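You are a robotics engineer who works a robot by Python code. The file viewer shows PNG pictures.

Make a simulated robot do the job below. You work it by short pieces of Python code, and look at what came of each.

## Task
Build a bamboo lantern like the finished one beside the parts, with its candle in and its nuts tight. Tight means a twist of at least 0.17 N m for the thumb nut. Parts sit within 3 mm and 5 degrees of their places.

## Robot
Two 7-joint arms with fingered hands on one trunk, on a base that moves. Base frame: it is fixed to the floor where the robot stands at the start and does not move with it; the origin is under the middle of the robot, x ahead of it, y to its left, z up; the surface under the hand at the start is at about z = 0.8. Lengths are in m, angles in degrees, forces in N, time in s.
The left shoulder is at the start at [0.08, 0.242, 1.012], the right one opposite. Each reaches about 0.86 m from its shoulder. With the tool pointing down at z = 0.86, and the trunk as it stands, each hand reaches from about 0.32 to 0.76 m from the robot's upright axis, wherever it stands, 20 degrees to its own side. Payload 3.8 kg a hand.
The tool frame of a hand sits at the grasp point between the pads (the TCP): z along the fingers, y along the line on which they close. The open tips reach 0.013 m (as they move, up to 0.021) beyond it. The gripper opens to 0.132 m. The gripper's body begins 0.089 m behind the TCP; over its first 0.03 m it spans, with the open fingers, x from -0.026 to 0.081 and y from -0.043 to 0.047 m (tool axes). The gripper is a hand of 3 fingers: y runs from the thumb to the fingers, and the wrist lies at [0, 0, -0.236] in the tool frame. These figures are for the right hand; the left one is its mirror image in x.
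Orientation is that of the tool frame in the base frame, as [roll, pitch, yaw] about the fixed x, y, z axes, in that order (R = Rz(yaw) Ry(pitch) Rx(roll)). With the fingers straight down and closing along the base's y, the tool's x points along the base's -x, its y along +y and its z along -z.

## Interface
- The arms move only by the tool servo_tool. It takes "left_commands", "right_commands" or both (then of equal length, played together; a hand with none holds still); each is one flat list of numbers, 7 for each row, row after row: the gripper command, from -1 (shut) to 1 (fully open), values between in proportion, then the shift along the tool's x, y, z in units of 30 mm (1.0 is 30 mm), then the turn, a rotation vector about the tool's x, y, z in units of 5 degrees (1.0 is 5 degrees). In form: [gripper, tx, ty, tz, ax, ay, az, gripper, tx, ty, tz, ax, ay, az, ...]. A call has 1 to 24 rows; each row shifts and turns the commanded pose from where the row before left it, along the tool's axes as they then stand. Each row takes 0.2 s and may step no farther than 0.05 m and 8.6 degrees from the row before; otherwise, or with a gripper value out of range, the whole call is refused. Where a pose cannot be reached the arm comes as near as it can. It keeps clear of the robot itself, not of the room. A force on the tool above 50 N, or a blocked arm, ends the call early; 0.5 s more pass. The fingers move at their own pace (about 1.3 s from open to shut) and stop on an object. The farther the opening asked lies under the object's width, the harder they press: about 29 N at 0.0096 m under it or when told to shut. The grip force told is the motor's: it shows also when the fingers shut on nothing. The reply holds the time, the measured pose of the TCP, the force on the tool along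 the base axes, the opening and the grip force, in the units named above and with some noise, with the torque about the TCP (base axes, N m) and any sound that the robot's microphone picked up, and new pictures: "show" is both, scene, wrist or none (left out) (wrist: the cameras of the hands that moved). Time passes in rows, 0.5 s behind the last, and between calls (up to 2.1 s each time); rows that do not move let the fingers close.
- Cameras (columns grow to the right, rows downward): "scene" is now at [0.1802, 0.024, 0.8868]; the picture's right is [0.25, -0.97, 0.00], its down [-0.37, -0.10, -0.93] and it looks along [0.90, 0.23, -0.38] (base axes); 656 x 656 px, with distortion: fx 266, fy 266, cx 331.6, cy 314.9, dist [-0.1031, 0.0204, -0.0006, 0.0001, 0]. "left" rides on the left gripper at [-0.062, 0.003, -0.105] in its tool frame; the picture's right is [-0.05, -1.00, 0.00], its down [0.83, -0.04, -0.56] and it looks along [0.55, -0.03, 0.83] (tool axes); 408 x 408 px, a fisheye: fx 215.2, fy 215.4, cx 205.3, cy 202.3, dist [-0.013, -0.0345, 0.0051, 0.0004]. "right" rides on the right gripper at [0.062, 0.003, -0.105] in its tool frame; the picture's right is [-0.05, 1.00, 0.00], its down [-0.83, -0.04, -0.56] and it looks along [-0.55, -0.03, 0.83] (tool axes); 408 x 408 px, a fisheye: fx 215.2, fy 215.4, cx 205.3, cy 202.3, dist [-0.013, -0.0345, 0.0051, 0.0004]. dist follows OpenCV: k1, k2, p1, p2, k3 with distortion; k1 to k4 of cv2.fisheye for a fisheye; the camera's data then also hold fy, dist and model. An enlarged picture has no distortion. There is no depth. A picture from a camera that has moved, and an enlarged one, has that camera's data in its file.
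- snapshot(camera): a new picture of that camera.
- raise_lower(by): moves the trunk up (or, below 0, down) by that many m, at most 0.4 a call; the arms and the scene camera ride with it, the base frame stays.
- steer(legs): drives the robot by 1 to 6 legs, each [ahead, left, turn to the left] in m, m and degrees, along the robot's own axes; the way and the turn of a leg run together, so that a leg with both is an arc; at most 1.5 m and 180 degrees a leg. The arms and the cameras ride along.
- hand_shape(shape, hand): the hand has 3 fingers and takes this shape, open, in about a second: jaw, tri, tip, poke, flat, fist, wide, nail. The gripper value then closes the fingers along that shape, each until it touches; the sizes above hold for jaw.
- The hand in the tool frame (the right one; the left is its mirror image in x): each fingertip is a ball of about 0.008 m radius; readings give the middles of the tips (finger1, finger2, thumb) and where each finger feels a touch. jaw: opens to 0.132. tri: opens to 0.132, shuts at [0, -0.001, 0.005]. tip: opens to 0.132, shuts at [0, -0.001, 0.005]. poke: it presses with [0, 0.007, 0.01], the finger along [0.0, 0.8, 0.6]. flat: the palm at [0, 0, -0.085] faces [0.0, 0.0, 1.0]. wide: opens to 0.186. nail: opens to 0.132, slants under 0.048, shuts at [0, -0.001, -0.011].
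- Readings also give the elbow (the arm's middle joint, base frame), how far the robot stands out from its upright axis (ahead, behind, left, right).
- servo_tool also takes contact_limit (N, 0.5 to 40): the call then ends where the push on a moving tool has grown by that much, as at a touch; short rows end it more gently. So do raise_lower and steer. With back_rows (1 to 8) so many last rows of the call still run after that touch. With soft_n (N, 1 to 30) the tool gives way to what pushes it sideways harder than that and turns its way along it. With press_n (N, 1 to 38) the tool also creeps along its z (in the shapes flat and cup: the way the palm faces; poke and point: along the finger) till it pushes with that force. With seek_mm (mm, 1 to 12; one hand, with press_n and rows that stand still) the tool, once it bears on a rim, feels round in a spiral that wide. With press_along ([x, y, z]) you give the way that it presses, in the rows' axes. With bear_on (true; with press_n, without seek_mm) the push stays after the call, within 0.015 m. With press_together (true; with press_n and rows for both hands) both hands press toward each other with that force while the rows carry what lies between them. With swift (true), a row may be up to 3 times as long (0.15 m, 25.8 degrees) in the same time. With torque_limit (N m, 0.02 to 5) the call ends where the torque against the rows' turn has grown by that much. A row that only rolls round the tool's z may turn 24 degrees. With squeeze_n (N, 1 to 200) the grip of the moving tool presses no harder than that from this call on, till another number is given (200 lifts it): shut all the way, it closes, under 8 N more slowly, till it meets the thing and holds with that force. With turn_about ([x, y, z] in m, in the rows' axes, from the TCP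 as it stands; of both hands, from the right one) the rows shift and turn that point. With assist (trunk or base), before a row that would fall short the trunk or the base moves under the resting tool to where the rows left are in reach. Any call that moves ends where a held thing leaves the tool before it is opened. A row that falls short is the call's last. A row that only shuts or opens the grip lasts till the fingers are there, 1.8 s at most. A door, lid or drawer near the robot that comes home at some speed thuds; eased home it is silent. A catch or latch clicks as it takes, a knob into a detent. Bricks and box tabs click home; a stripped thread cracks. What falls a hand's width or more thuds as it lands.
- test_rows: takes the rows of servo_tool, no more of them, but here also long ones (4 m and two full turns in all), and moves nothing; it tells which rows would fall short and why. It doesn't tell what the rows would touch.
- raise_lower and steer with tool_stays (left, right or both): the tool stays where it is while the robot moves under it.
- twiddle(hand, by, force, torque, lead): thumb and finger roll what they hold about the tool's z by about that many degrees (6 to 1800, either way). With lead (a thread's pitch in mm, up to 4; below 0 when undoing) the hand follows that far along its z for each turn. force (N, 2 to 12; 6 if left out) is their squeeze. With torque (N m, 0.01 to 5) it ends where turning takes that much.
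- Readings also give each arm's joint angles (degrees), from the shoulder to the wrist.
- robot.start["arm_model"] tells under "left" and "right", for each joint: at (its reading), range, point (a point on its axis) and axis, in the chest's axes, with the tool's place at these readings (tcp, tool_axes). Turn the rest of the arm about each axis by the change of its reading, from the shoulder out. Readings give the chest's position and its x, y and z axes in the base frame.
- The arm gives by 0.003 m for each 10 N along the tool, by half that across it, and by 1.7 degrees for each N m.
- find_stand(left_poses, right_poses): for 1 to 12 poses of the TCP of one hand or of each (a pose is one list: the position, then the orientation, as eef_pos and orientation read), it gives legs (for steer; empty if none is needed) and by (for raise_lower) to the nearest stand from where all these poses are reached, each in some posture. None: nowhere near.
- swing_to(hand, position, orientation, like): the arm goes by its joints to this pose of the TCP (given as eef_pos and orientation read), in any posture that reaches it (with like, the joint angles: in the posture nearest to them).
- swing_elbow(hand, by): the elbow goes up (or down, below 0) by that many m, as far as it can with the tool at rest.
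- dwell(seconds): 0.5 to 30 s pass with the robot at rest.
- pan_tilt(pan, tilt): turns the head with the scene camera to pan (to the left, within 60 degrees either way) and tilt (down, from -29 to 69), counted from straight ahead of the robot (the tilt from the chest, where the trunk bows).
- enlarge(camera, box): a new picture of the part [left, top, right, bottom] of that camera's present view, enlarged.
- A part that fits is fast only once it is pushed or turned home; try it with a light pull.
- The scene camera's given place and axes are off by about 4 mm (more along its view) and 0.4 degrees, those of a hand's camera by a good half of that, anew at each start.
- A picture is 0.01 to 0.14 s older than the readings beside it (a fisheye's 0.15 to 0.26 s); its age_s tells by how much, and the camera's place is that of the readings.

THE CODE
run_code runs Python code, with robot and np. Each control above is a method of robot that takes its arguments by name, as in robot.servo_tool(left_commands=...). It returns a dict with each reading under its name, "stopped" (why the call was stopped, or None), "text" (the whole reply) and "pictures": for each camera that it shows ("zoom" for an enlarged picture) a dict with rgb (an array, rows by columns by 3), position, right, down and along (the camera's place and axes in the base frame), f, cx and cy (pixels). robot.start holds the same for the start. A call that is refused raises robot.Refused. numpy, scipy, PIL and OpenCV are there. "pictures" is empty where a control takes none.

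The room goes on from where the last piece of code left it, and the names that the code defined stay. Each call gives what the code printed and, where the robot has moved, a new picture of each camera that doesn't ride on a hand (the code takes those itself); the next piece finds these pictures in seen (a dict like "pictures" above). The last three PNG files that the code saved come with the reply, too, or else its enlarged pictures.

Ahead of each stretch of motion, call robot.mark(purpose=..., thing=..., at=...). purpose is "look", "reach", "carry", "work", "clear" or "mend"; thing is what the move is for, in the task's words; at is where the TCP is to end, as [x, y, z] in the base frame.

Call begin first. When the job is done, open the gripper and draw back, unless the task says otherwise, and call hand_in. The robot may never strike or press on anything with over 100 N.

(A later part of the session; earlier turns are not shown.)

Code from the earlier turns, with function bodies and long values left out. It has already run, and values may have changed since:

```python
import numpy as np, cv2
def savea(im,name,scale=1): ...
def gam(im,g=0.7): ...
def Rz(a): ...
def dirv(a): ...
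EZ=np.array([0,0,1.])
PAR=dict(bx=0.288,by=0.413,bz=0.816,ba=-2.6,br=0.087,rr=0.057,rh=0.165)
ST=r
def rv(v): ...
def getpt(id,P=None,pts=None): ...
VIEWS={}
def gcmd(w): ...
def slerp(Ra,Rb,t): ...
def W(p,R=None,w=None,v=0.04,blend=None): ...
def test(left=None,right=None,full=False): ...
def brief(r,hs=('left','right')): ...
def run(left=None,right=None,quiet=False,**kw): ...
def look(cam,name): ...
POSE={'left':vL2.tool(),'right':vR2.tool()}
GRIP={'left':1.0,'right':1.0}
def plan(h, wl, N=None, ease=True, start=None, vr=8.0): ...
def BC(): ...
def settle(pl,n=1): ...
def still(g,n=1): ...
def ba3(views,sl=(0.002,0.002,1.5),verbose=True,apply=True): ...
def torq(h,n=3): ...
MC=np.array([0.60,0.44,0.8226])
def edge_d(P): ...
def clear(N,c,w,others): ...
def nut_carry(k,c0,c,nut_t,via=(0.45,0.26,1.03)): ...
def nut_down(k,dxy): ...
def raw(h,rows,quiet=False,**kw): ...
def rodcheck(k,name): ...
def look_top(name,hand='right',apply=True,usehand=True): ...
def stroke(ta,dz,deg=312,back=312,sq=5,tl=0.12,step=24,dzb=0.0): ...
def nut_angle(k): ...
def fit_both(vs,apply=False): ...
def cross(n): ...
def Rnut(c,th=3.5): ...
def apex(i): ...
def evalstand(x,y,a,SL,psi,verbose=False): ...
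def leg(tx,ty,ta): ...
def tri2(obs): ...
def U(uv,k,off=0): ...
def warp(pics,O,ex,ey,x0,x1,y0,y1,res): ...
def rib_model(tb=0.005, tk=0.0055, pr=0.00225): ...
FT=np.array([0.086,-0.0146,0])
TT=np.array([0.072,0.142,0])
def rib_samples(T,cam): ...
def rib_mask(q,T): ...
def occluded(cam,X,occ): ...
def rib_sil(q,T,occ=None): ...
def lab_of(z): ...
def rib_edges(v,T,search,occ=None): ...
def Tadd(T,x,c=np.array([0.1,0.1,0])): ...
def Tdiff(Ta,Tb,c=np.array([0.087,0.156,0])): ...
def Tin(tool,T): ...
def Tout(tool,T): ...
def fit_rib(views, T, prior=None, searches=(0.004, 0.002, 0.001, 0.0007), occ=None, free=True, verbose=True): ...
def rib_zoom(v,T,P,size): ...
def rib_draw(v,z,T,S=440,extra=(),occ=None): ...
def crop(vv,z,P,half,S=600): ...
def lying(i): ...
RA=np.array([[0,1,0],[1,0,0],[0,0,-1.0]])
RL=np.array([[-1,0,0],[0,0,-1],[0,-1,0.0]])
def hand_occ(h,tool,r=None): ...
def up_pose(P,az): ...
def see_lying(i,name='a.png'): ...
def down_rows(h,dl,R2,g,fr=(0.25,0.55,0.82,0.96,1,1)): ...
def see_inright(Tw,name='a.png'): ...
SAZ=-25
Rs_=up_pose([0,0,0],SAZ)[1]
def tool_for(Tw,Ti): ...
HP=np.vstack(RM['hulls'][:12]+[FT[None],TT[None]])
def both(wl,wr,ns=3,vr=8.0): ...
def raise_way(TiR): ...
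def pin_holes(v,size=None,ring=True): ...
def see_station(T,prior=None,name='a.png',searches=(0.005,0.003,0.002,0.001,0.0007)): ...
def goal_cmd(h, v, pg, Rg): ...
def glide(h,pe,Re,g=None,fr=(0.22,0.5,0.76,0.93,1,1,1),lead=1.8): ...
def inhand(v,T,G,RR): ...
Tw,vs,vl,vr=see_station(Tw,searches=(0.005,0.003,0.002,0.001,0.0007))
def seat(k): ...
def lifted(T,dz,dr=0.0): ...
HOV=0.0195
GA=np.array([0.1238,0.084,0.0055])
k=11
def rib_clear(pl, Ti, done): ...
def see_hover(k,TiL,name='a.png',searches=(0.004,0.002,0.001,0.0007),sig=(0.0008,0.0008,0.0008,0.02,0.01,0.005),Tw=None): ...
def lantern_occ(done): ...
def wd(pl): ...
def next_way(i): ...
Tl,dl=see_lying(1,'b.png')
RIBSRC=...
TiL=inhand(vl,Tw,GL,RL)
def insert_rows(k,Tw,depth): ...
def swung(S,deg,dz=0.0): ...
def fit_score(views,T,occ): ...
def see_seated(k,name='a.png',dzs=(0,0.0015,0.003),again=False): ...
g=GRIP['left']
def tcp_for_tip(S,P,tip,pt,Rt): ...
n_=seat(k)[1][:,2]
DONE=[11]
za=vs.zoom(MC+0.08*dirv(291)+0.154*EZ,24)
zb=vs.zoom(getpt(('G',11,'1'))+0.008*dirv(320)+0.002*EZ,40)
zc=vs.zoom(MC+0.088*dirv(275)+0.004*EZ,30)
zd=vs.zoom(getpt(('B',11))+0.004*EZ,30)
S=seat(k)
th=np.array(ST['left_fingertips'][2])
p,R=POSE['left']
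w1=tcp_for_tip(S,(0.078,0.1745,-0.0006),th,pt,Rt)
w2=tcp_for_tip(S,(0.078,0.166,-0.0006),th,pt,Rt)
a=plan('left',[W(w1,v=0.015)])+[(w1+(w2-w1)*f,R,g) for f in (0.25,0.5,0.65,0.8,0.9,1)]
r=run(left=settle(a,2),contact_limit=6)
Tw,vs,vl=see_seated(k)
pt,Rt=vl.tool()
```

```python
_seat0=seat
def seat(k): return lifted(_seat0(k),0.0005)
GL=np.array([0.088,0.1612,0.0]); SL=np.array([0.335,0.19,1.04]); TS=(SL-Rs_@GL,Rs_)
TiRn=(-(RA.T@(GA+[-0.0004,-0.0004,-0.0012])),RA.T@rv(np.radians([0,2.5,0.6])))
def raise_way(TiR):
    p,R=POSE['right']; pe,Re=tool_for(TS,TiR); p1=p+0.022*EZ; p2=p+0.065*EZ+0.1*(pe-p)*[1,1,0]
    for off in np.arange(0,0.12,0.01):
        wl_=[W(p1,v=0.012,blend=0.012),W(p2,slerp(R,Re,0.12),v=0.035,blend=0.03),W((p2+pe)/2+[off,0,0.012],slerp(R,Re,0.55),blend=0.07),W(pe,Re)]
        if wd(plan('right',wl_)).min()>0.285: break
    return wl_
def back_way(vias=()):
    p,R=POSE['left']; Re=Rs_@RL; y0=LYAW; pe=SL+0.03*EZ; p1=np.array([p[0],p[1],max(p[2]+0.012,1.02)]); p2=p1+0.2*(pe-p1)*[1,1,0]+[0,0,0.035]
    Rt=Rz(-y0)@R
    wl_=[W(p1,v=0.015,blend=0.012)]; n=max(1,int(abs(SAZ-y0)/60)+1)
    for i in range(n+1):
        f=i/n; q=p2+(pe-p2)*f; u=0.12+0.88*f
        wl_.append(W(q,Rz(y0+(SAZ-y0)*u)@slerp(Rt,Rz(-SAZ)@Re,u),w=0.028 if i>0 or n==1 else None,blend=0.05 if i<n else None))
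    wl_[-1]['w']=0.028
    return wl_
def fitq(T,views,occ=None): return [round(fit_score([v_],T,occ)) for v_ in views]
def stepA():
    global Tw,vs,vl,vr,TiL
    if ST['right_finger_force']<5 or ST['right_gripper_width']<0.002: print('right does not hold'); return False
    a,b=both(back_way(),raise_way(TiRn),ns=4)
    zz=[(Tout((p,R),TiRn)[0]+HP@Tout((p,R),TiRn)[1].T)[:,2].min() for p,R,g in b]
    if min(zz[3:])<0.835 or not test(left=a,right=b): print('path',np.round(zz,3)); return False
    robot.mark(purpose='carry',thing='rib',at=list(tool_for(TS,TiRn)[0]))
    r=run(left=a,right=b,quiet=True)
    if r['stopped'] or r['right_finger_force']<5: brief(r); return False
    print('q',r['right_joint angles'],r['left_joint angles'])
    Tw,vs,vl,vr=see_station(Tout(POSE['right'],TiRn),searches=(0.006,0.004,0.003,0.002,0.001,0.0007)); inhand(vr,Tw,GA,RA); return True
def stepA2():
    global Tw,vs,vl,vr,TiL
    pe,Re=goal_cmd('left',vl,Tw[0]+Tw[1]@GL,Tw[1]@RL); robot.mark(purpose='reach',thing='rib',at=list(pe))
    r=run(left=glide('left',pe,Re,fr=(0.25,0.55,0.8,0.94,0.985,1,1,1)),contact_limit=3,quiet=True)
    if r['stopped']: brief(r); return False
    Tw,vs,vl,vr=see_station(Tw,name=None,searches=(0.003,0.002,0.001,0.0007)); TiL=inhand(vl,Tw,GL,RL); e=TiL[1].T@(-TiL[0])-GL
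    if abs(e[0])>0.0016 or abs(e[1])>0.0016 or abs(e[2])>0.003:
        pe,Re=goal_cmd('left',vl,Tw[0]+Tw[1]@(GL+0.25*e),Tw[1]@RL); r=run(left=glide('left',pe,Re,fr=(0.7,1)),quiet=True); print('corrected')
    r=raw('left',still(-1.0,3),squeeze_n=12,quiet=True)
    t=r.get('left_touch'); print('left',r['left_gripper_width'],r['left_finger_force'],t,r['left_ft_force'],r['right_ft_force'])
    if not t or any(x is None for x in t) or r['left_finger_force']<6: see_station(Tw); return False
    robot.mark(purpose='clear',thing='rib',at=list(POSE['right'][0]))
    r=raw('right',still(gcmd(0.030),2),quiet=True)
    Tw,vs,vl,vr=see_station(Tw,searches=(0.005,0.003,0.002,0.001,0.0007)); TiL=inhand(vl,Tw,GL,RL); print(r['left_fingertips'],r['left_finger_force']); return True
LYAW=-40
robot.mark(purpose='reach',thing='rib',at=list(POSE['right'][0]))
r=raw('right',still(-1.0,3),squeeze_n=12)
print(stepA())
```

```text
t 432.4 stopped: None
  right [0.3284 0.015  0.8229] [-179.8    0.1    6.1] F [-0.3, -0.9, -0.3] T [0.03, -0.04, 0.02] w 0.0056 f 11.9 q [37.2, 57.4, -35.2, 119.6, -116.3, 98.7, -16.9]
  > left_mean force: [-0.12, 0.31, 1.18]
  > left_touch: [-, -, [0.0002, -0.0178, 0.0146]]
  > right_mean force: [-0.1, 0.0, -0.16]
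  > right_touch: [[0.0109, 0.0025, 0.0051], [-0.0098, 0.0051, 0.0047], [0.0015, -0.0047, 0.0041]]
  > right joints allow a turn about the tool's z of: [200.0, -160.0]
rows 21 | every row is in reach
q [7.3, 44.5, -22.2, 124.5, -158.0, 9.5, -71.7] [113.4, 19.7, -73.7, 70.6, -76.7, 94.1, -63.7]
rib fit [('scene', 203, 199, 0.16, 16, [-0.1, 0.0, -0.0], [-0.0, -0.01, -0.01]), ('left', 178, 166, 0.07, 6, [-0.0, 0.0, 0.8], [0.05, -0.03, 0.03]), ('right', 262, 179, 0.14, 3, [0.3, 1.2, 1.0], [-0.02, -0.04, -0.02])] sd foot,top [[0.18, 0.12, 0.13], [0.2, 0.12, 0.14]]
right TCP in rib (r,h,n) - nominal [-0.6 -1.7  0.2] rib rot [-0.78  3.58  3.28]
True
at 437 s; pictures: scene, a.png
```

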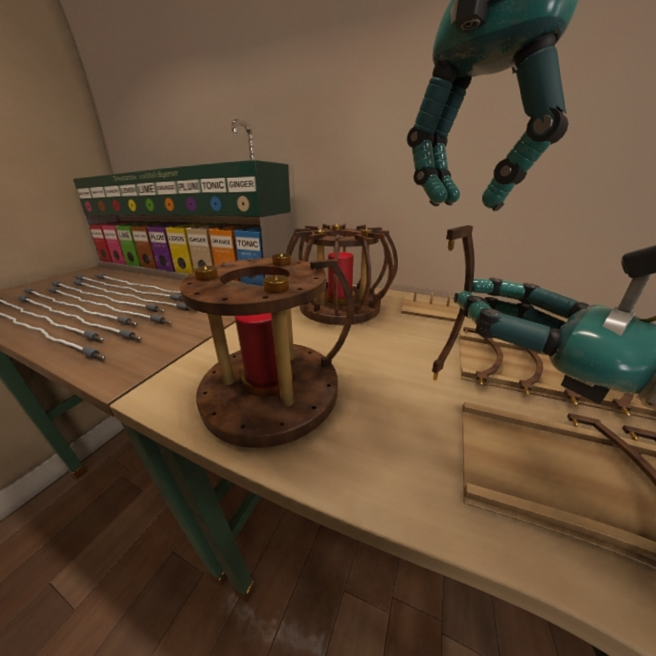

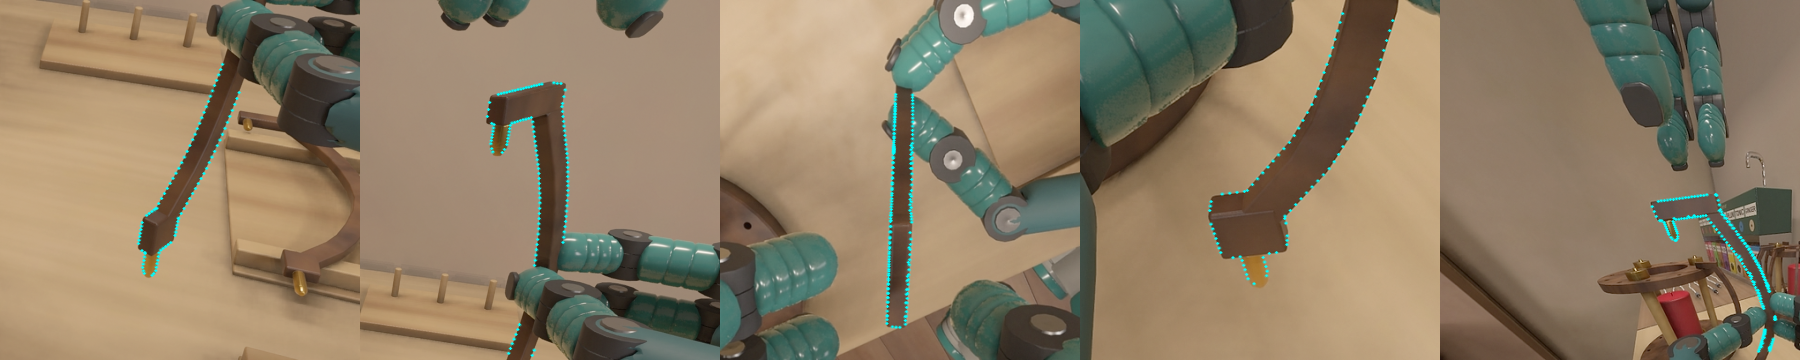

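```python
print(stepA2())
```

```text
rib fit [('scene', 196, 191, 0.16, 16, [-0.1, 0.0, -0.0], [-0.0, -0.01, -0.0]), ('left', 143, 140, 0.05, 5, [0.1, -0.1, 0.4], [0.03, 0.01, 0.01]), ('right', 226, 158, 0.15, 3, [0.4, 1.0, 1.0], [-0.01, -0.05, -0.04])] sd foot,top [[0.19, 0.12, 0.14], [0.22, 0.12, 0.15]]
left TCP in rib (r,h,n) - nominal [-2.   0.  -0.4] rib rot [-0.74 -0.7  -0.32]
corrected
left 0.0015 12.3 [[-0.0117, 0.0063, 0.0051], [0.0111, 0.0042, 0.0048], [0.0, -0.0013, 0.0037]] [0.2, -0.2, 0.0] [0.2, 0.4, -0.1]
rib fit [('scene', 169, 160, 0.16, 16, [-0.1, 0.0, 0.0], [-0.01, -0.0, -0.01]), ('left', 151, 143, 0.09, 5, [0.0, -0.7, 0.3], [0.01, 0.01, 0.02]), ('right', 302, 184, 0.2, 3, [0.5, 1.0, 0.9], [0.04, -0.02, -0.03])] sd foot,top [[0.17, 0.15, 0.13], [0.2, 0.14, 0.14]]
left TCP in rib (r,h,n) - nominal [ 0.1 -0.2  2.4] rib rot [-2.15  1.81 -0.41]
[[-0.0116, 0.0123, 0.0045], [0.0118, 0.0108, 0.0048], [0.0, -0.0069, 0.0041]] 12.4
True
at 443 s; pictures: scene, a.png
```

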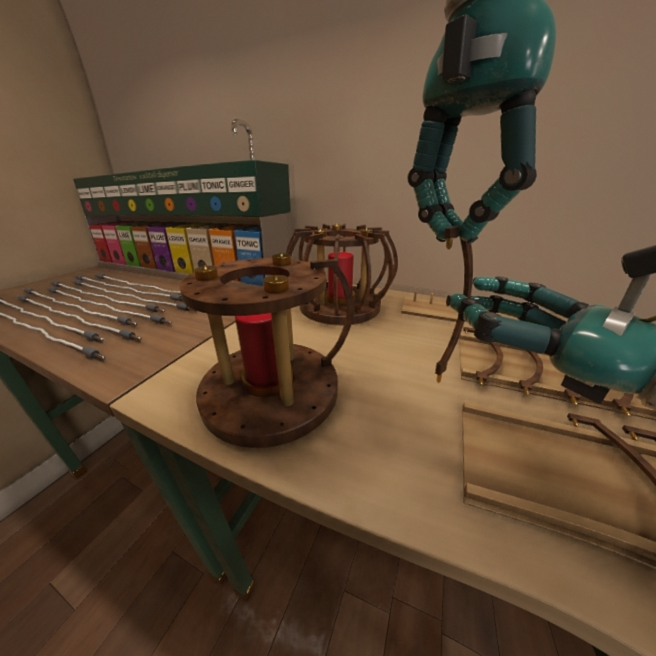

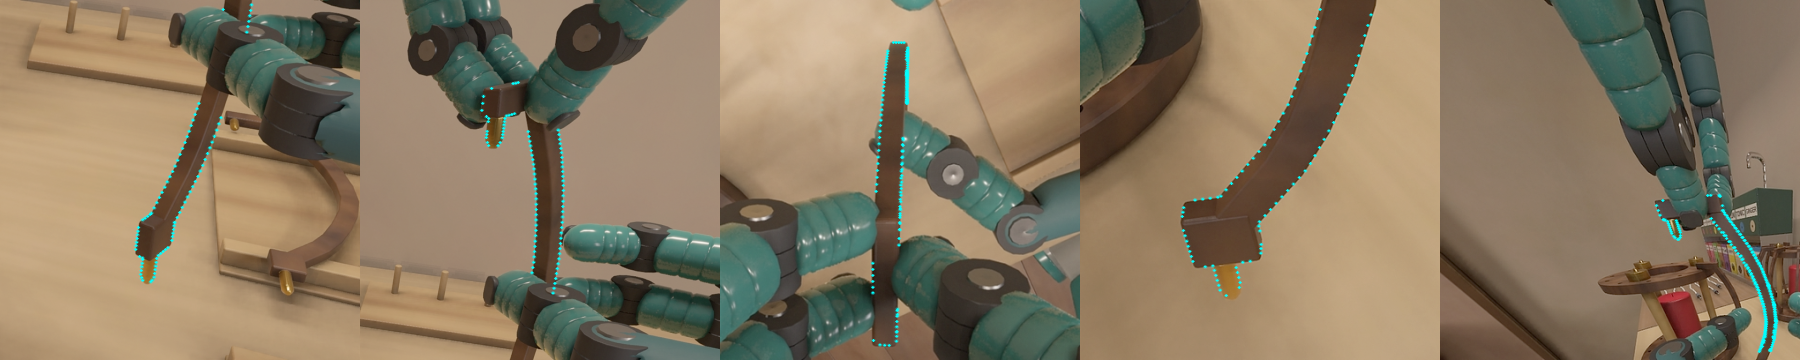

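```python
def phi_of(k):
    return PAR['ba']+30*k-(360 if k>=8 else 0)
def carry_way(k,TiL,route):
    # route: (azimuth, radius of the grip, height over the hover) way points round the lantern
    Th=lifted(seat(k),HOV); ph,Rh=tool_for(Th,TiL); p,R=POSE['left']; phi=phi_of(k); Rt=Rz(-SAZ)@R; Rhh=Rz(-phi)@Rh
    pts=[p+0.03*dirv(SAZ+90)]+[np.array([*(BC()+r_*dirv(az))[:2],ph[2]+dz]) for az,r_,dz in route]
    L=np.r_[0,np.cumsum([np.linalg.norm(b_-a_) for a_,b_ in zip(pts[:-1],pts[1:])])]; L/=L[-1]
    wl_=[W(q,Rz(SAZ+(phi-SAZ)*u)@slerp(Rt,Rhh,u),v=0.02 if i==0 else 0.04,blend=0.02 if i in (0,len(pts)-1) else 0.05) for i,(q,u) in enumerate(zip(pts,L))]
    return wl_+[W(ph,Rh,v=0.015)],ph
def stepB(k,i,route,go=True):
    global Tw,vs,vl,TiL,Tl,dl,LYAW
    wl_,ph=carry_way(k,TiL,route); a,b=both(wl_,next_way(i) if i is not None else None,ns=4); c=rib_clear(a,TiL,DONE); print(len(a),c)
    if min(c)<3 or min(c[:-9] or [9])<7 or not test(left=a,right=b) or not go: return False
    robot.mark(purpose='carry',thing='rib',at=list(ph)); r=run(left=a,right=b,quiet=True); LYAW=phi_of(k)
    print('q',r['left_joint angles'],r['left_finger_force'],r['stopped'])
    if r['stopped']: return False
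    Tw,vs,vl=see_hover(k,TiL,sig=(0.0008,0.0008,0.0008,0.02,0.02,0.015)); TiL=inhand(vl,Tw,GL,RL)
    if i is not None: Tl,dl=see_lying(i,None); print(dl)
    return True
k=3; print(stepB(k,2,[(-48,0.165,0.025),(-15,0.135,0.015),(20,0.113,0.008),(55,0.11,0.005),(78,0.106,0.003)]))
```

```text
bow 0.07
22 [63, 63, 60, 57, 48, 31, 23, 31, 35, 29, 22, 17, 14, 13, 11, 8, 6, 6, 6, 6, 6, 6]
rows 22 | every row is in reach
q [100.5, 52.9, -81.8, 80.4, -78.6, 89.0, 11.8] 11.9 None
lantern moved [0.04 0.01] mm -0.0 deg; rms 0.19 [('Sh', 18, [-0.0, -0.0, 0.0], [-0.01, -0.01, 0.0])]
rib fit [('scene', 96, 71, 0.11, 18, [0.0, -0.1, 0.1], [-0.01, 0.0, 0.01]), ('left', 195, 160, 0.16, 8, [1.0, -0.1, 1.4], [0.01, -0.02, -0.01])] sd foot,top [[0.27, 0.21, 0.11], [0.3, 0.21, 0.14]]
foot-hole (r,h,n) [-2.3  5.2 -0.7]  top-hole [-0.4 10.1  0.2]
left TCP in rib (r,h,n) - nominal [ 0.4 -1.   2.4] rib rot [-1.96  1.61 -1.13]
rib fit [('right', 282, 194, 0.13, 0, [0.0, 0.0, 0.0], [0.0, 0.0, 0.0])] sd foot,top [[0.09, 0.08, 0.18], [0.08, 0.07, 0.24]]
vs nominal [0.6 0.3 0.4] [-0.03  0.    0.38]
[ 0.0005 -0.0003 -0.0223]
True
at 447 s; pictures: scene, a.png
```

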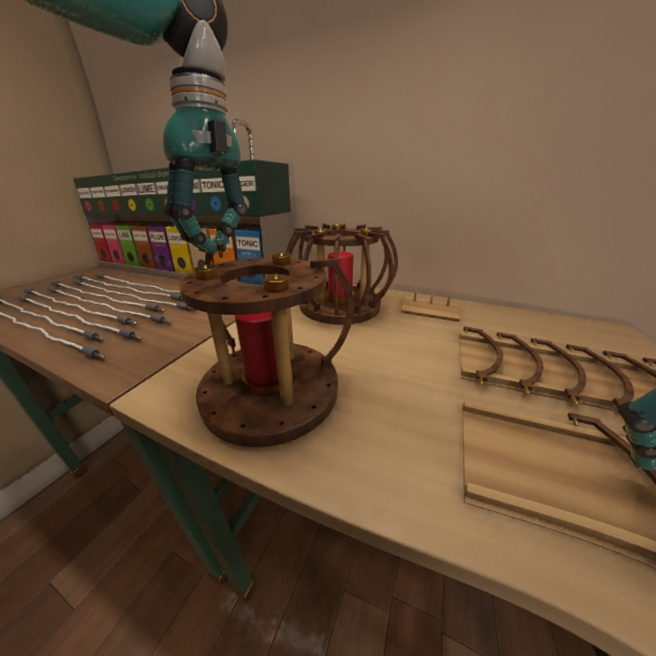

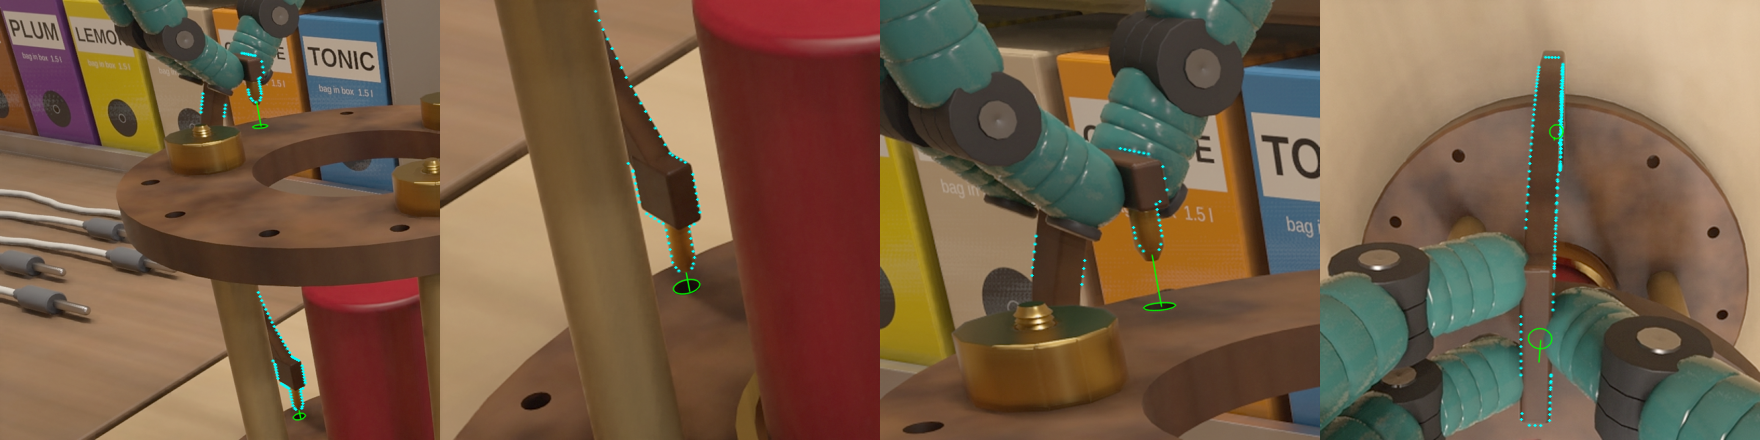

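```python
RIBSRC=RIBSRC.replace("s*t/2,*((b-a)/L),0,0))","s*t/2,*((b-a)/L),0,3 if j<2 else 0))").replace("E.append((*a,u*t,0,0,1,0))","E.append((*a,u*t,0,0,1,2))").replace("E.append((r_,h,u*tb,0,0,1,0))","E.append((r_,h,u*tb,0,0,1,4))")
RIBSRC=RIBSRC.replace("np.where(S[:,6:7]>0,","np.where(S[:,6:7]==1,").replace("(1.5 if S[i,6] else 1)","(0.5,1.5,1.5,1.0,3.0)[int(S[i,6])]")
RIBSRC=RIBSRC.replace("(ins[...,2]<3.2*ins[...,1]+8))","(ins[...,2]<3.2*ins[...,1]+8))|(S[:,6:7]==4)")
exec(RIBSRC)
TiS=Tin(VIEWS['Ls'].tool(),fit_rib([VIEWS['Ss'],VIEWS['Ls'],VIEWS['Rs']],Tout(VIEWS['Ls'].tool(),TiL),searches=(0.002,0.001,0.0007))) if False else None
Tw,vs,vl=see_hover(k,TiL,searches=(0.003,0.002,0.002,0.0015,0.001),sig=(0.001,0.001,0.001,0.02,0.02,0.02)); TiL=inhand(vl,Tw,GL,RL)
```

```text
lantern moved [-0. -0.] mm 0.0 deg; rms 0.19 [('Sh', 18, [0.0, 0.0, 0.0], [-0.01, -0.01, 0.0])]
rib fit [('scene', 94, 70, 0.18, 18, [0.1, -0.2, 0.1], [-0.0, 0.0, 0.04]), ('left', 193, 137, 0.19, 8, [1.2, -0.4, 1.3], [0.04, -0.01, -0.09])] sd foot,top [[0.23, 0.15, 0.11], [0.22, 0.15, 0.12]]
foot-hole (r,h,n) [-1.1  4.6 -0.3]  top-hole [0.7 9.4 0.6]
left TCP in rib (r,h,n) - nominal [-1.  -0.4  2.3] rib rot [-1.97  1.78 -1.14]
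at 447 s; pictures: a.png
```

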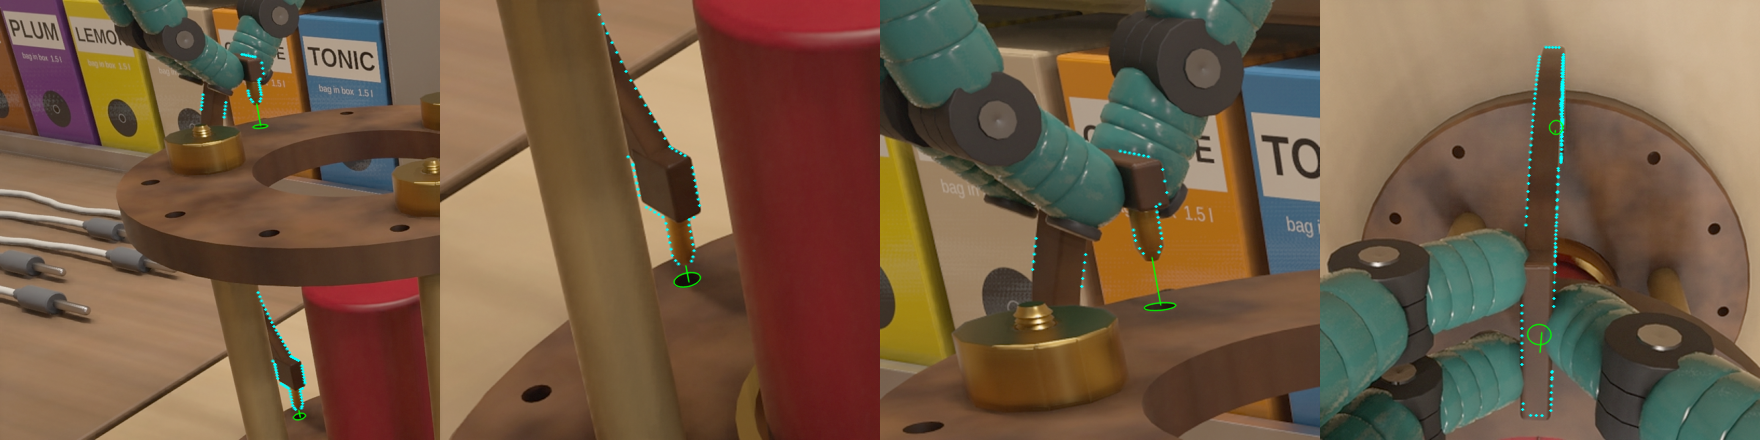

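```python
def stepC(k,right=True,gap=0.002):
    global Tw,vs,vl,TiL
    pe,Re=goal_cmd('left',vl,*tool_for(lifted(seat(k),0.0142+gap),TiL))
    a=glide('left',pe,Re,fr=(0.3,0.7,1,1,1,1),lead=2); b=down_rows('right',dl,Tl[1]@RA,GRIP['right']) if right else None
    robot.mark(purpose='carry',thing='rib',at=list(tool_for(seat(k),TiL)[0]))
    r=run(left=a,right=b,contact_limit=3,quiet=True)
    if r['stopped']: brief(r)
    Tw,vs,vl=see_hover(k,TiL,searches=(0.002,0.002,0.0015,0.001),sig=(0.0008,0.0008,0.0008,0.01,0.01,0.008)); TiL=inhand(vl,Tw,GL,RL)
    f=Tw[0]+Tw[1]@FT-getpt(('B',k)); t=Tw[0]+Tw[1]@TT-getpt(('G',k,'1')); return max(np.linalg.norm(f[:2]),np.linalg.norm(t[:2]))
print(stepC(k))
```

```text
lantern moved [ 0.06 -0.01] mm -0.0 deg; rms 0.18 [('Sh', 18, [-0.0, 0.0, 0.1], [-0.01, -0.01, 0.0])]
rib fit [('scene', 84, 68, 0.18, 18, [0.1, -0.2, 0.2], [-0.0, -0.0, 0.04]), ('left', 192, 137, 0.19, 8, [1.6, 0.1, 0.8], [0.05, -0.04, -0.09])] sd foot,top [[0.23, 0.16, 0.11], [0.21, 0.16, 0.12]]
foot-hole (r,h,n) [ 0.2  3.4 -1.3]  top-hole [ 0.1  8.  -0.7]
left TCP in rib (r,h,n) - nominal [-1.  -0.3  2.2] rib rot [-1.99  1.76 -1.18]
0.0013361154199405755
at 449 s; pictures: scene, a.png
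```

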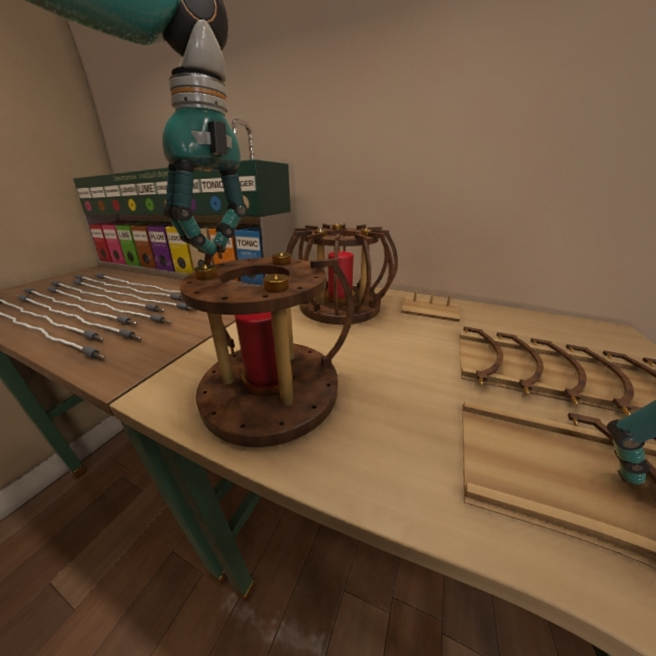

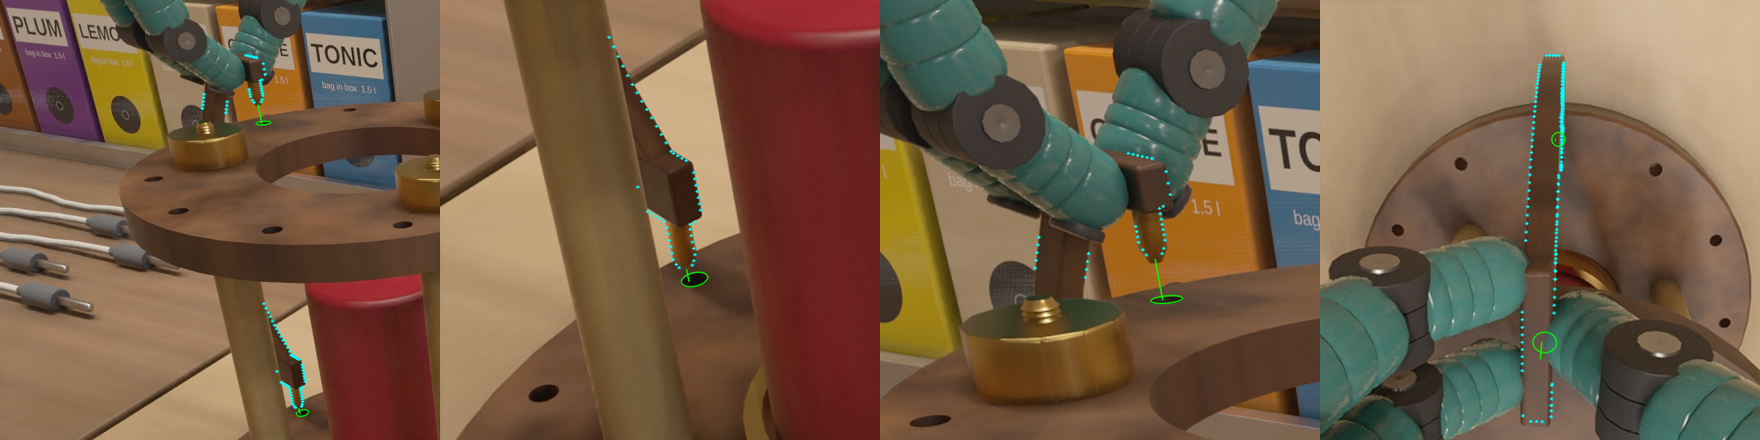

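```python
def stepD(k,right=True):
    global Tw,vs,vl,TiL
    pt,Rt=vl.tool(); f=Tw[0]+Tw[1]@FT-getpt(('B',k)); t=Tw[0]+Tw[1]@TT-getpt(('G',k,'1')); p,R=POSE['left']; g=GRIP['left']
    lat=-(0.6*f+0.4*t)*[1,1,0]; D=pt[2]-(PAR['gz1']+0.0137+0.0012); n=int(np.ceil((D-0.001)/0.003))
    a=[(p+lat-0.001*EZ,R,g)]+[(p+lat-(0.001+(D-0.001)*(i+1)/n)*EZ,R,g) for i in range(n)]; a=settle(a,1)
    b=[(*POSE['right'],-1.0)]*len(a) if right else None
    robot.mark(purpose='work',thing='rib',at=list(a[-1][0]))
    r=run(left=a,right=b,contact_limit=4,squeeze_n=12,quiet=True); print('in',r['stopped'],r['left_ft_force'],r['left_fingertips'],'right',r['right_gripper_width'],r['right_finger_force'])
    Tw,vs,vl=see_hover(k,TiL,searches=(0.002,0.002,0.0015,0.001),sig=(0.0008,0.0008,0.0008,0.01,0.01,0.008)); Ti2=inhand(vl,Tw,GL,RL)
    f=Tw[0]+Tw[1]@FT-getpt(('B',k)); t=Tw[0]+Tw[1]@TT-getpt(('G',k,'1')); print('swing',np.degrees(Tdiff(seat(k),Tw)[3:]).round(1))
    return f[2]<-0.0075 and t[2]<-0.003 and np.linalg.norm(f[:2])<0.0015 and np.linalg.norm(t[:2])<0.0015
def stepE(k,ease=True):
    global Tw,vs,vl
    robot.mark(purpose='clear',thing='rib',at=list(POSE['left'][0]+0.015*EZ))
    if ease: r=raw('left',still(-1.0,1),squeeze_n=4,quiet=True); print(r['left_fingertips'],r['left_finger_force'])
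    g=gcmd(0.016); p,R=POSE['left']
    r=run(left=[(p,R,g),(p+0.002*EZ,R,g),(p+0.008*EZ,R,g),(p+0.013*EZ,R,g),(p+0.014*EZ,R,g),(p+0.014*EZ,R,g)],quiet=True)
    Tw,vs,vl=see_seated(k,dzs=(-0.0005,0.001,0.0025,0.004))
    if k not in DONE: DONE.append(k)
    return Tdiff(seat(k),Tw)
ok=stepD(k); print(ok); import shutil; shutil.copy('a.png','b.png')
if ok: d=stepE(k)
```

```text
in None [0.2, 0.6, 0.4] [[-0.0116, 0.0086, 0.0029], [0.0124, 0.0063, 0.0034], [0.0, -0.0035, 0.0027]] right 0.003 12.3
lantern moved [0.03 0.02] mm 0.0 deg; rms 0.17 [('Sh', 16, [-0.0, -0.0, -0.1], [0.0, -0.01, 0.0])]
rib fit [('scene', 53, 40, 0.12, 16, [0.0, -0.0, -0.1], [0.0, -0.01, 0.01]), ('left', 142, 94, 0.2, 8, [1.0, 0.9, 1.3], [0.05, 0.02, 0.02])] sd foot,top [[0.24, 0.21, 0.12], [0.24, 0.22, 0.17]]
foot-hole (r,h,n) [-0.8 -7.6  0. ]  top-hole [-0.  -2.9  0.4]
left TCP in rib (r,h,n) - nominal [-0.6 -0.9  2.1] rib rot [-2.21  3.12 -1.54]
swing [ 0.   1.3 -0.2]
False
at 450 s; pictures: scene, a.png, b.png
```

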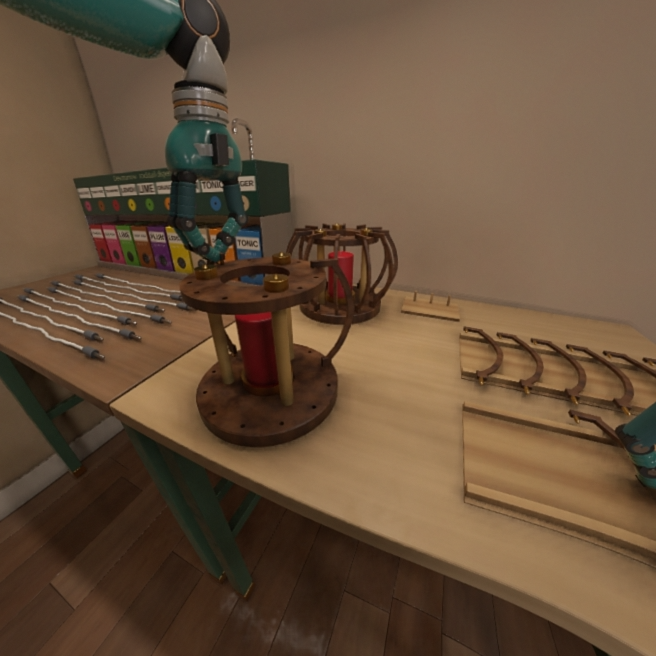

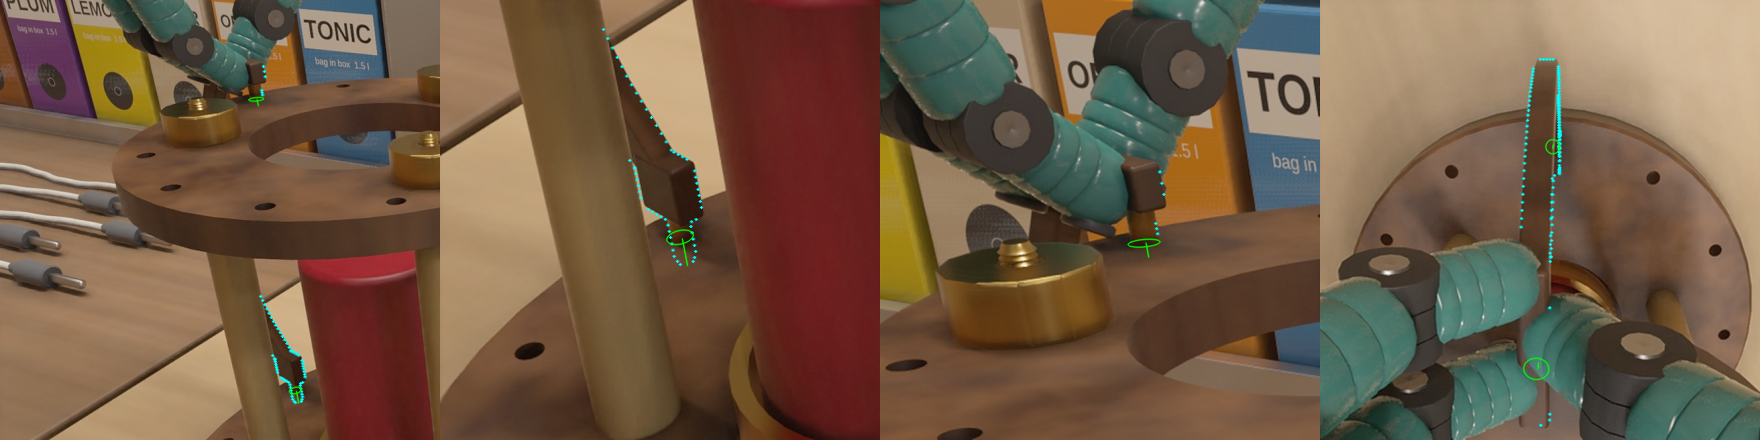

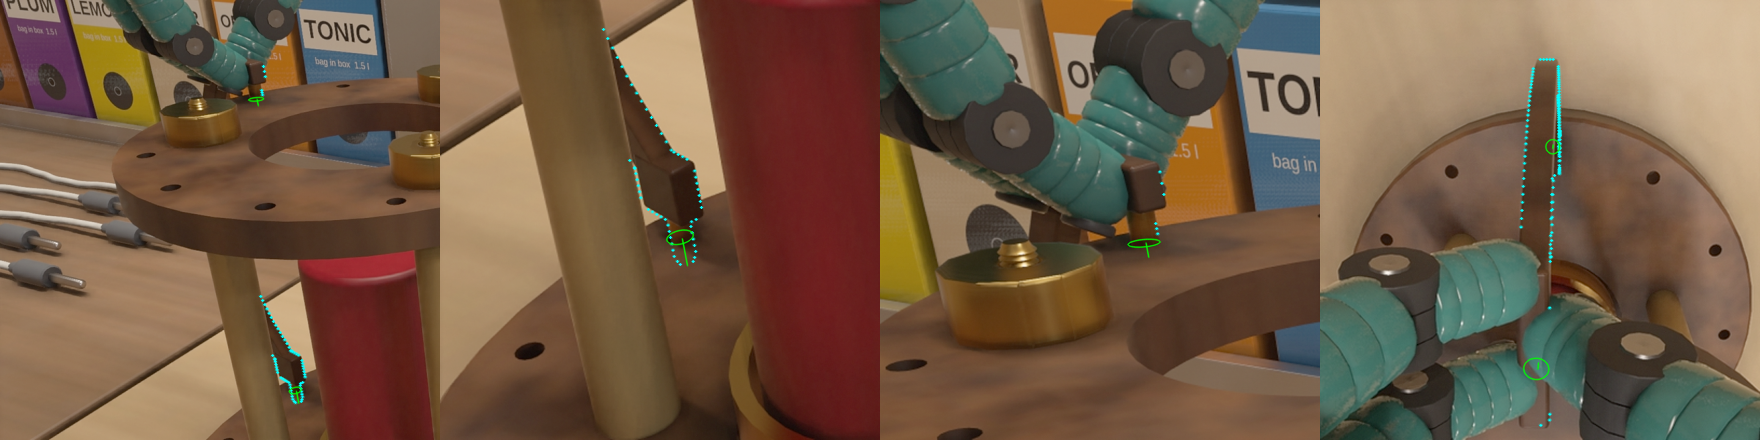

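```python
print(vl.tool()[0],POSE['left'][0])
def stepE(k,deeper=0.0):
    global Tw,vs,vl
    p,R=POSE['left']; robot.mark(purpose='clear',thing='rib',at=list(p+0.012*EZ))
    r=run(left=[(p-deeper*f*EZ,R,-1.0) for f in (0.5,1,1)],squeeze_n=4,contact_limit=4,quiet=True); print(r['stopped'],r['left_fingertips'],r['left_finger_force'],r['left_ft_force'])
    g=gcmd(0.016); p,R=POSE['left']
    r=run(left=[(p,R,g),(p+0.002*EZ,R,g),(p+0.008*EZ,R,g),(p+0.013*EZ,R,g),(p+0.014*EZ,R,g),(p+0.014*EZ,R,g)],quiet=True)
    Tw,vs,vl=see_seated(k,dzs=(-0.0005,0.001,0.0025,0.004))
    if k not in DONE: DONE.append(k)
    return Tdiff(seat(k),Tw)
d=stepE(k,0.0025)
```

```text
[0.301  0.4823 0.99  ] [0.3007 0.4811 0.9887]
None [[-0.0119, 0.01, 0.0037], [0.0117, 0.008, 0.0049], [0.0, -0.0035, 0.0027]] 4.0 [0.8, -0.8, 3.7]
lantern moved [-0.26 -0.2 ] mm 0.23 deg; rms 0.16 [('Sh', 16, [0.0, 0.0, 0.1], [-0.01, -0.01, -0.0])]
rib fit [('scene', 84, 67, 0.09, 16, [0.1, -0.0, 0.1], [-0.01, -0.01, 0.01]), ('left', 195, 134, 0.2, 8, [1.1, 0.6, 0.3], [0.02, -0.06, 0.01])] sd foot,top [[0.31, 0.14, 0.13], [0.22, 0.14, 0.13]]
off seat: top pin (r,h,n) [ 0.3 -0.   0.4] foot [-0.1 -0.1 -0.2] deg [ 0.8 -5.9 -0.2]
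at 453 s; pictures: scene, a.png
```

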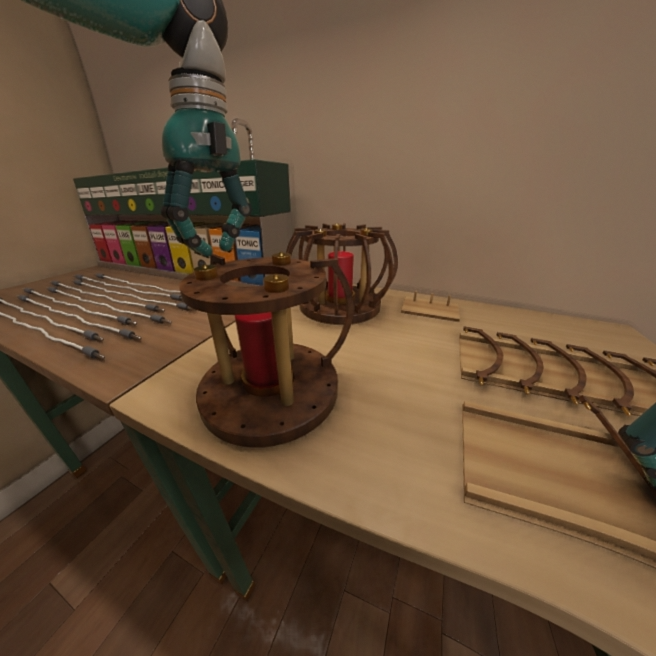

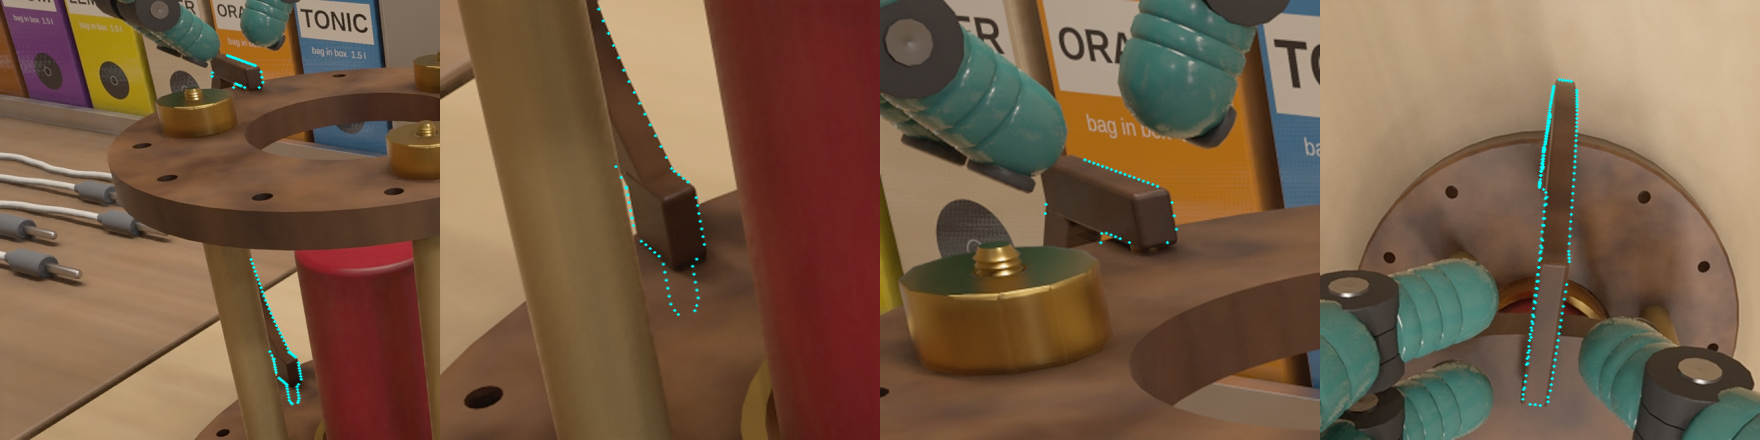

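```python
print(ST['right_fingertips'],ST.get('right_touch'),ST['right_gripper_width'],ST['right_finger_force'],ST['right_ft_force'],POSE['right'][0])
vr=look('right','tmp'); z=vr.zoom(POSE['right'][0]+[0.01,0,0],260); z2=vr.zoom(POSE['right'][0]-0.005*EZ,100); zs_=VIEWS['Sh'].zoom(POSE['right'][0]+[0.03,0.03,0],110)
savea(np.hstack([cv2.resize(gam(q['rgb']),(600,600),interpolation=cv2.INTER_CUBIC) for q in (z,z2,zs_)]),'a.png',1)
def swing_scene(k,vs=None,extra=()):
    if vs is None: vs=look('scene','Sx'); pin_holes(vs); ba3([vs],sl=(0.003,0.003,1.5),verbose=False)
    S=seat(k)
    for z in vs.zs: z['rib']=False
    zs=[rib_zoom(vs,S,P,s) for P,s in (((0.11,0.04,0),80),((0.10,0.125,0),80))]
    occ=lantern_occ([j for j in DONE if j!=k]); c=[(fit_score([vs],swung(S,a),occ),a) for a in np.arange(-9,9.1,1.5)]; T=swung(S,max(c)[1])
    T=fit_rib([vs],T,prior=(None,T,[0.0003,0.0003,0.001,0.004,0.05,0.002]),occ=occ,searches=(0.001,0.0007),free=False,verbose=False)
    d=Tdiff(S,T); print(k,'scene swing',np.degrees(d[3:]).round(1),(d[:3]*1000).round(1),[round(s) for s,a in c]); return T
swing_scene(11);
```

```text
[[0.0118, 0.0039, 0.0047], [-0.0112, 0.0039, 0.0049], [-0.0008, -0.0032, 0.0019]] [[0.0065, 0.002, 0.0129], [-0.0071, 0.0023, 0.0129], [-0.0014, -0.0042, 0.0098]] 0.0001 8.0 [0.5, 0.3, 0.4] [ 0.3371 -0.0482  0.8215]
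11 scene swing [ 0.1  0.2 -0.1] [0.  0.1 0.1] [68, 70, 73, 73, 72, 82, 102, 102, 79, 62, 54, 49, 45]
at 453 s; pictures: a.png
```

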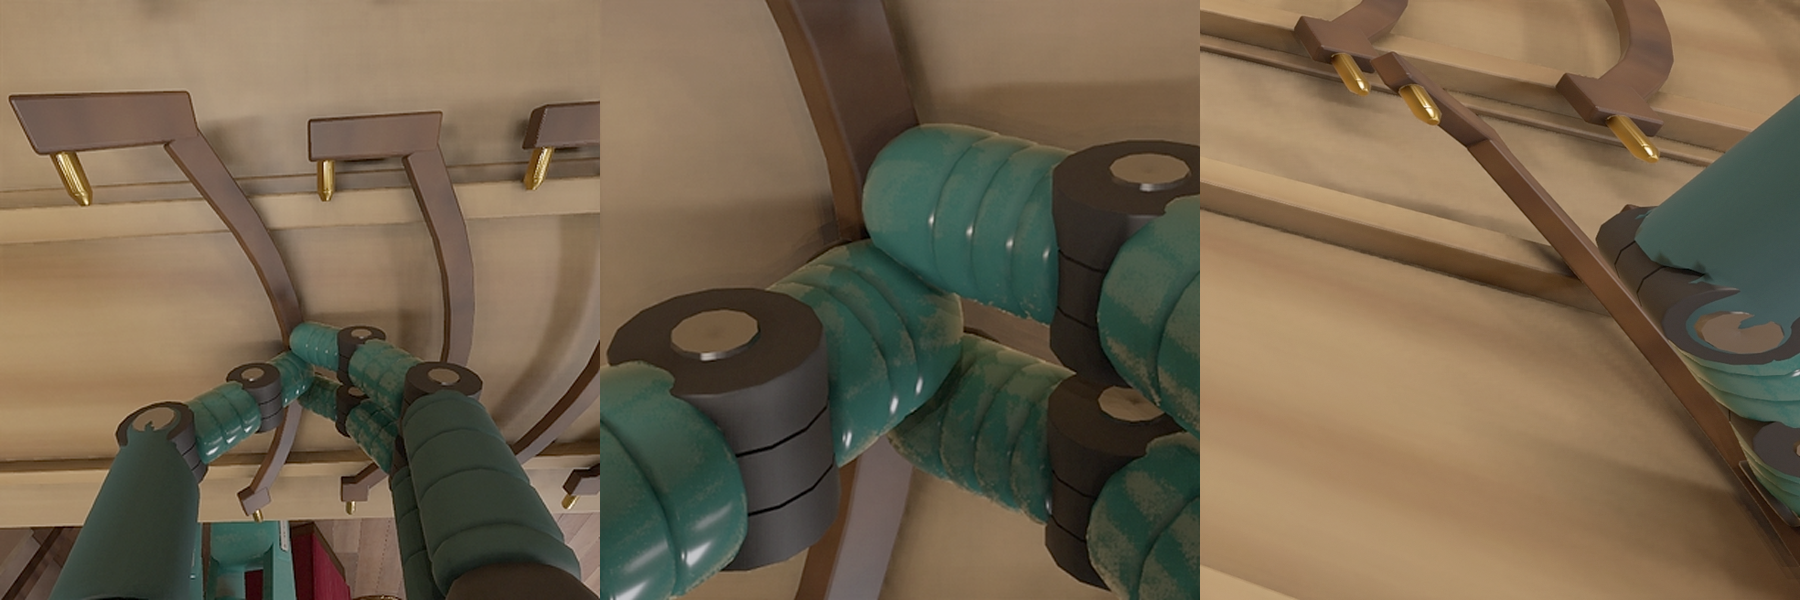

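```python
def nudge_rows(k,sw,vl,final=0.0105):
    # push the outer end of the arm back to straight with the thumb (sw<0) or the inner finger (sw>0)
    S=seat(k); pt,Rt=vl.tool(); p,R=POSE['left']; g=GRIP['left']; s=1 if sw<0 else -1; tip=np.array(ST['left_fingertips'][2 if sw<0 else 1]); r_=0.099 if sw<0 else 0.098
    n0=s*(0.0114+0.027*np.sin(np.radians(abs(sw)))+0.0028); F=lambda h,n:tcp_for_tip(S,(r_,h,n),tip,pt,Rt); h0=(S[1].T@(pt+Rt@tip-S[0]))[1]
    w1=F(max(h0-0.002,0.1665),n0); w2=F(0.158,n0); w3=F(0.158,s*final); w4=F(0.160,s*(final+0.003)); w5=F(0.178,s*(final+0.004))
    return plan('left',[W(w1,v=0.012,blend=0.008),W(w2,v=0.008)])+[(w2+(w3-w2)*f,R,g) for f in (0.35,0.65,0.88,1,1,1)]+[(w4,R,g),(0.6*w4+0.4*w5,R,g),(0.15*w4+0.85*w5,R,g),(w5,R,g),(w5,R,g)]
vl=VIEWS['Lh']; a=nudge_rows(k,-5.9,vl); p,R=POSE['right']; g=gcmd(0.030)
b=[(p,R,g)]*5+[(p+z*EZ,R,g) for z in (0.005,0.012,0.018,0.022)]; b=b+[b[-1]]*(len(a)-len(b))
robot.mark(purpose='mend',thing='rib',at=list(a[-6][0]))
r=run(left=a,right=b,contact_limit=4)
Tw,vs,vl=see_seated(k,dzs=(0,)); Tl,dl=see_lying(2,'b.png'); print(dl)
```

```text
t 457.1 stopped: None
  left [0.2982 0.4938 1.0065] [ 177.8    1.  -102.1] F [-0.5, 0.2, -0.1] T [-0.02, -0.01, 0.01] w 0.0159 f 0.2 q [101.4, 54.3, -82.9, 80.7, -78.3, 88.8, 10.8]
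  right [ 0.337  -0.0487  0.8436] [179.8  -0.    6.3] F [0.0, 0.0, -0.4] T [0.02, -0.02, -0.01] w 0.0302 f 0.1 q [28.3, 65.6, -24.0, 122.6, -111.7, 98.4, -24.1]
  > left joints allow a turn about the tool's z of: [180.0, -160.0]
  > right joints allow a turn about the tool's z of: [200.0, -150.0]
lantern moved [ 0.03 -0.02] mm 0.0 deg; rms 0.15 [('Sh', 16, [-0.0, 0.0, 0.1], [-0.01, -0.01, 0.0])]
rib fit [('scene', 85, 69, 0.19, 16, [0.0, 0.0, 0.1], [-0.01, -0.01, -0.0]), ('left', 228, 204, 0.14, 6, [1.1, 0.6, 0.8], [0.02, -0.04, 0.03])] sd foot,top [[0.32, 0.12, 0.18], [0.21, 0.12, 0.12]]
off seat: top pin (r,h,n) [ 0.3 -0.   0. ] foot [ 0.  -0.   0.2] deg [ 0.  -1.3 -0.1]
rib fit [('right', 208, 114, 0.27, 0, [0.0, 0.0, 0.0], [0.0, 0.0, 0.0])] sd foot,top [[0.14, 0.12, 0.36], [0.1, 0.12, 0.25]]
vs nominal [-1.3  2.8 -0.3] [ 0.04 -0.05  0.77]
[ 0.0019  0.003  -0.0217]
at 457 s; pictures: scene, a.png, b.png
```

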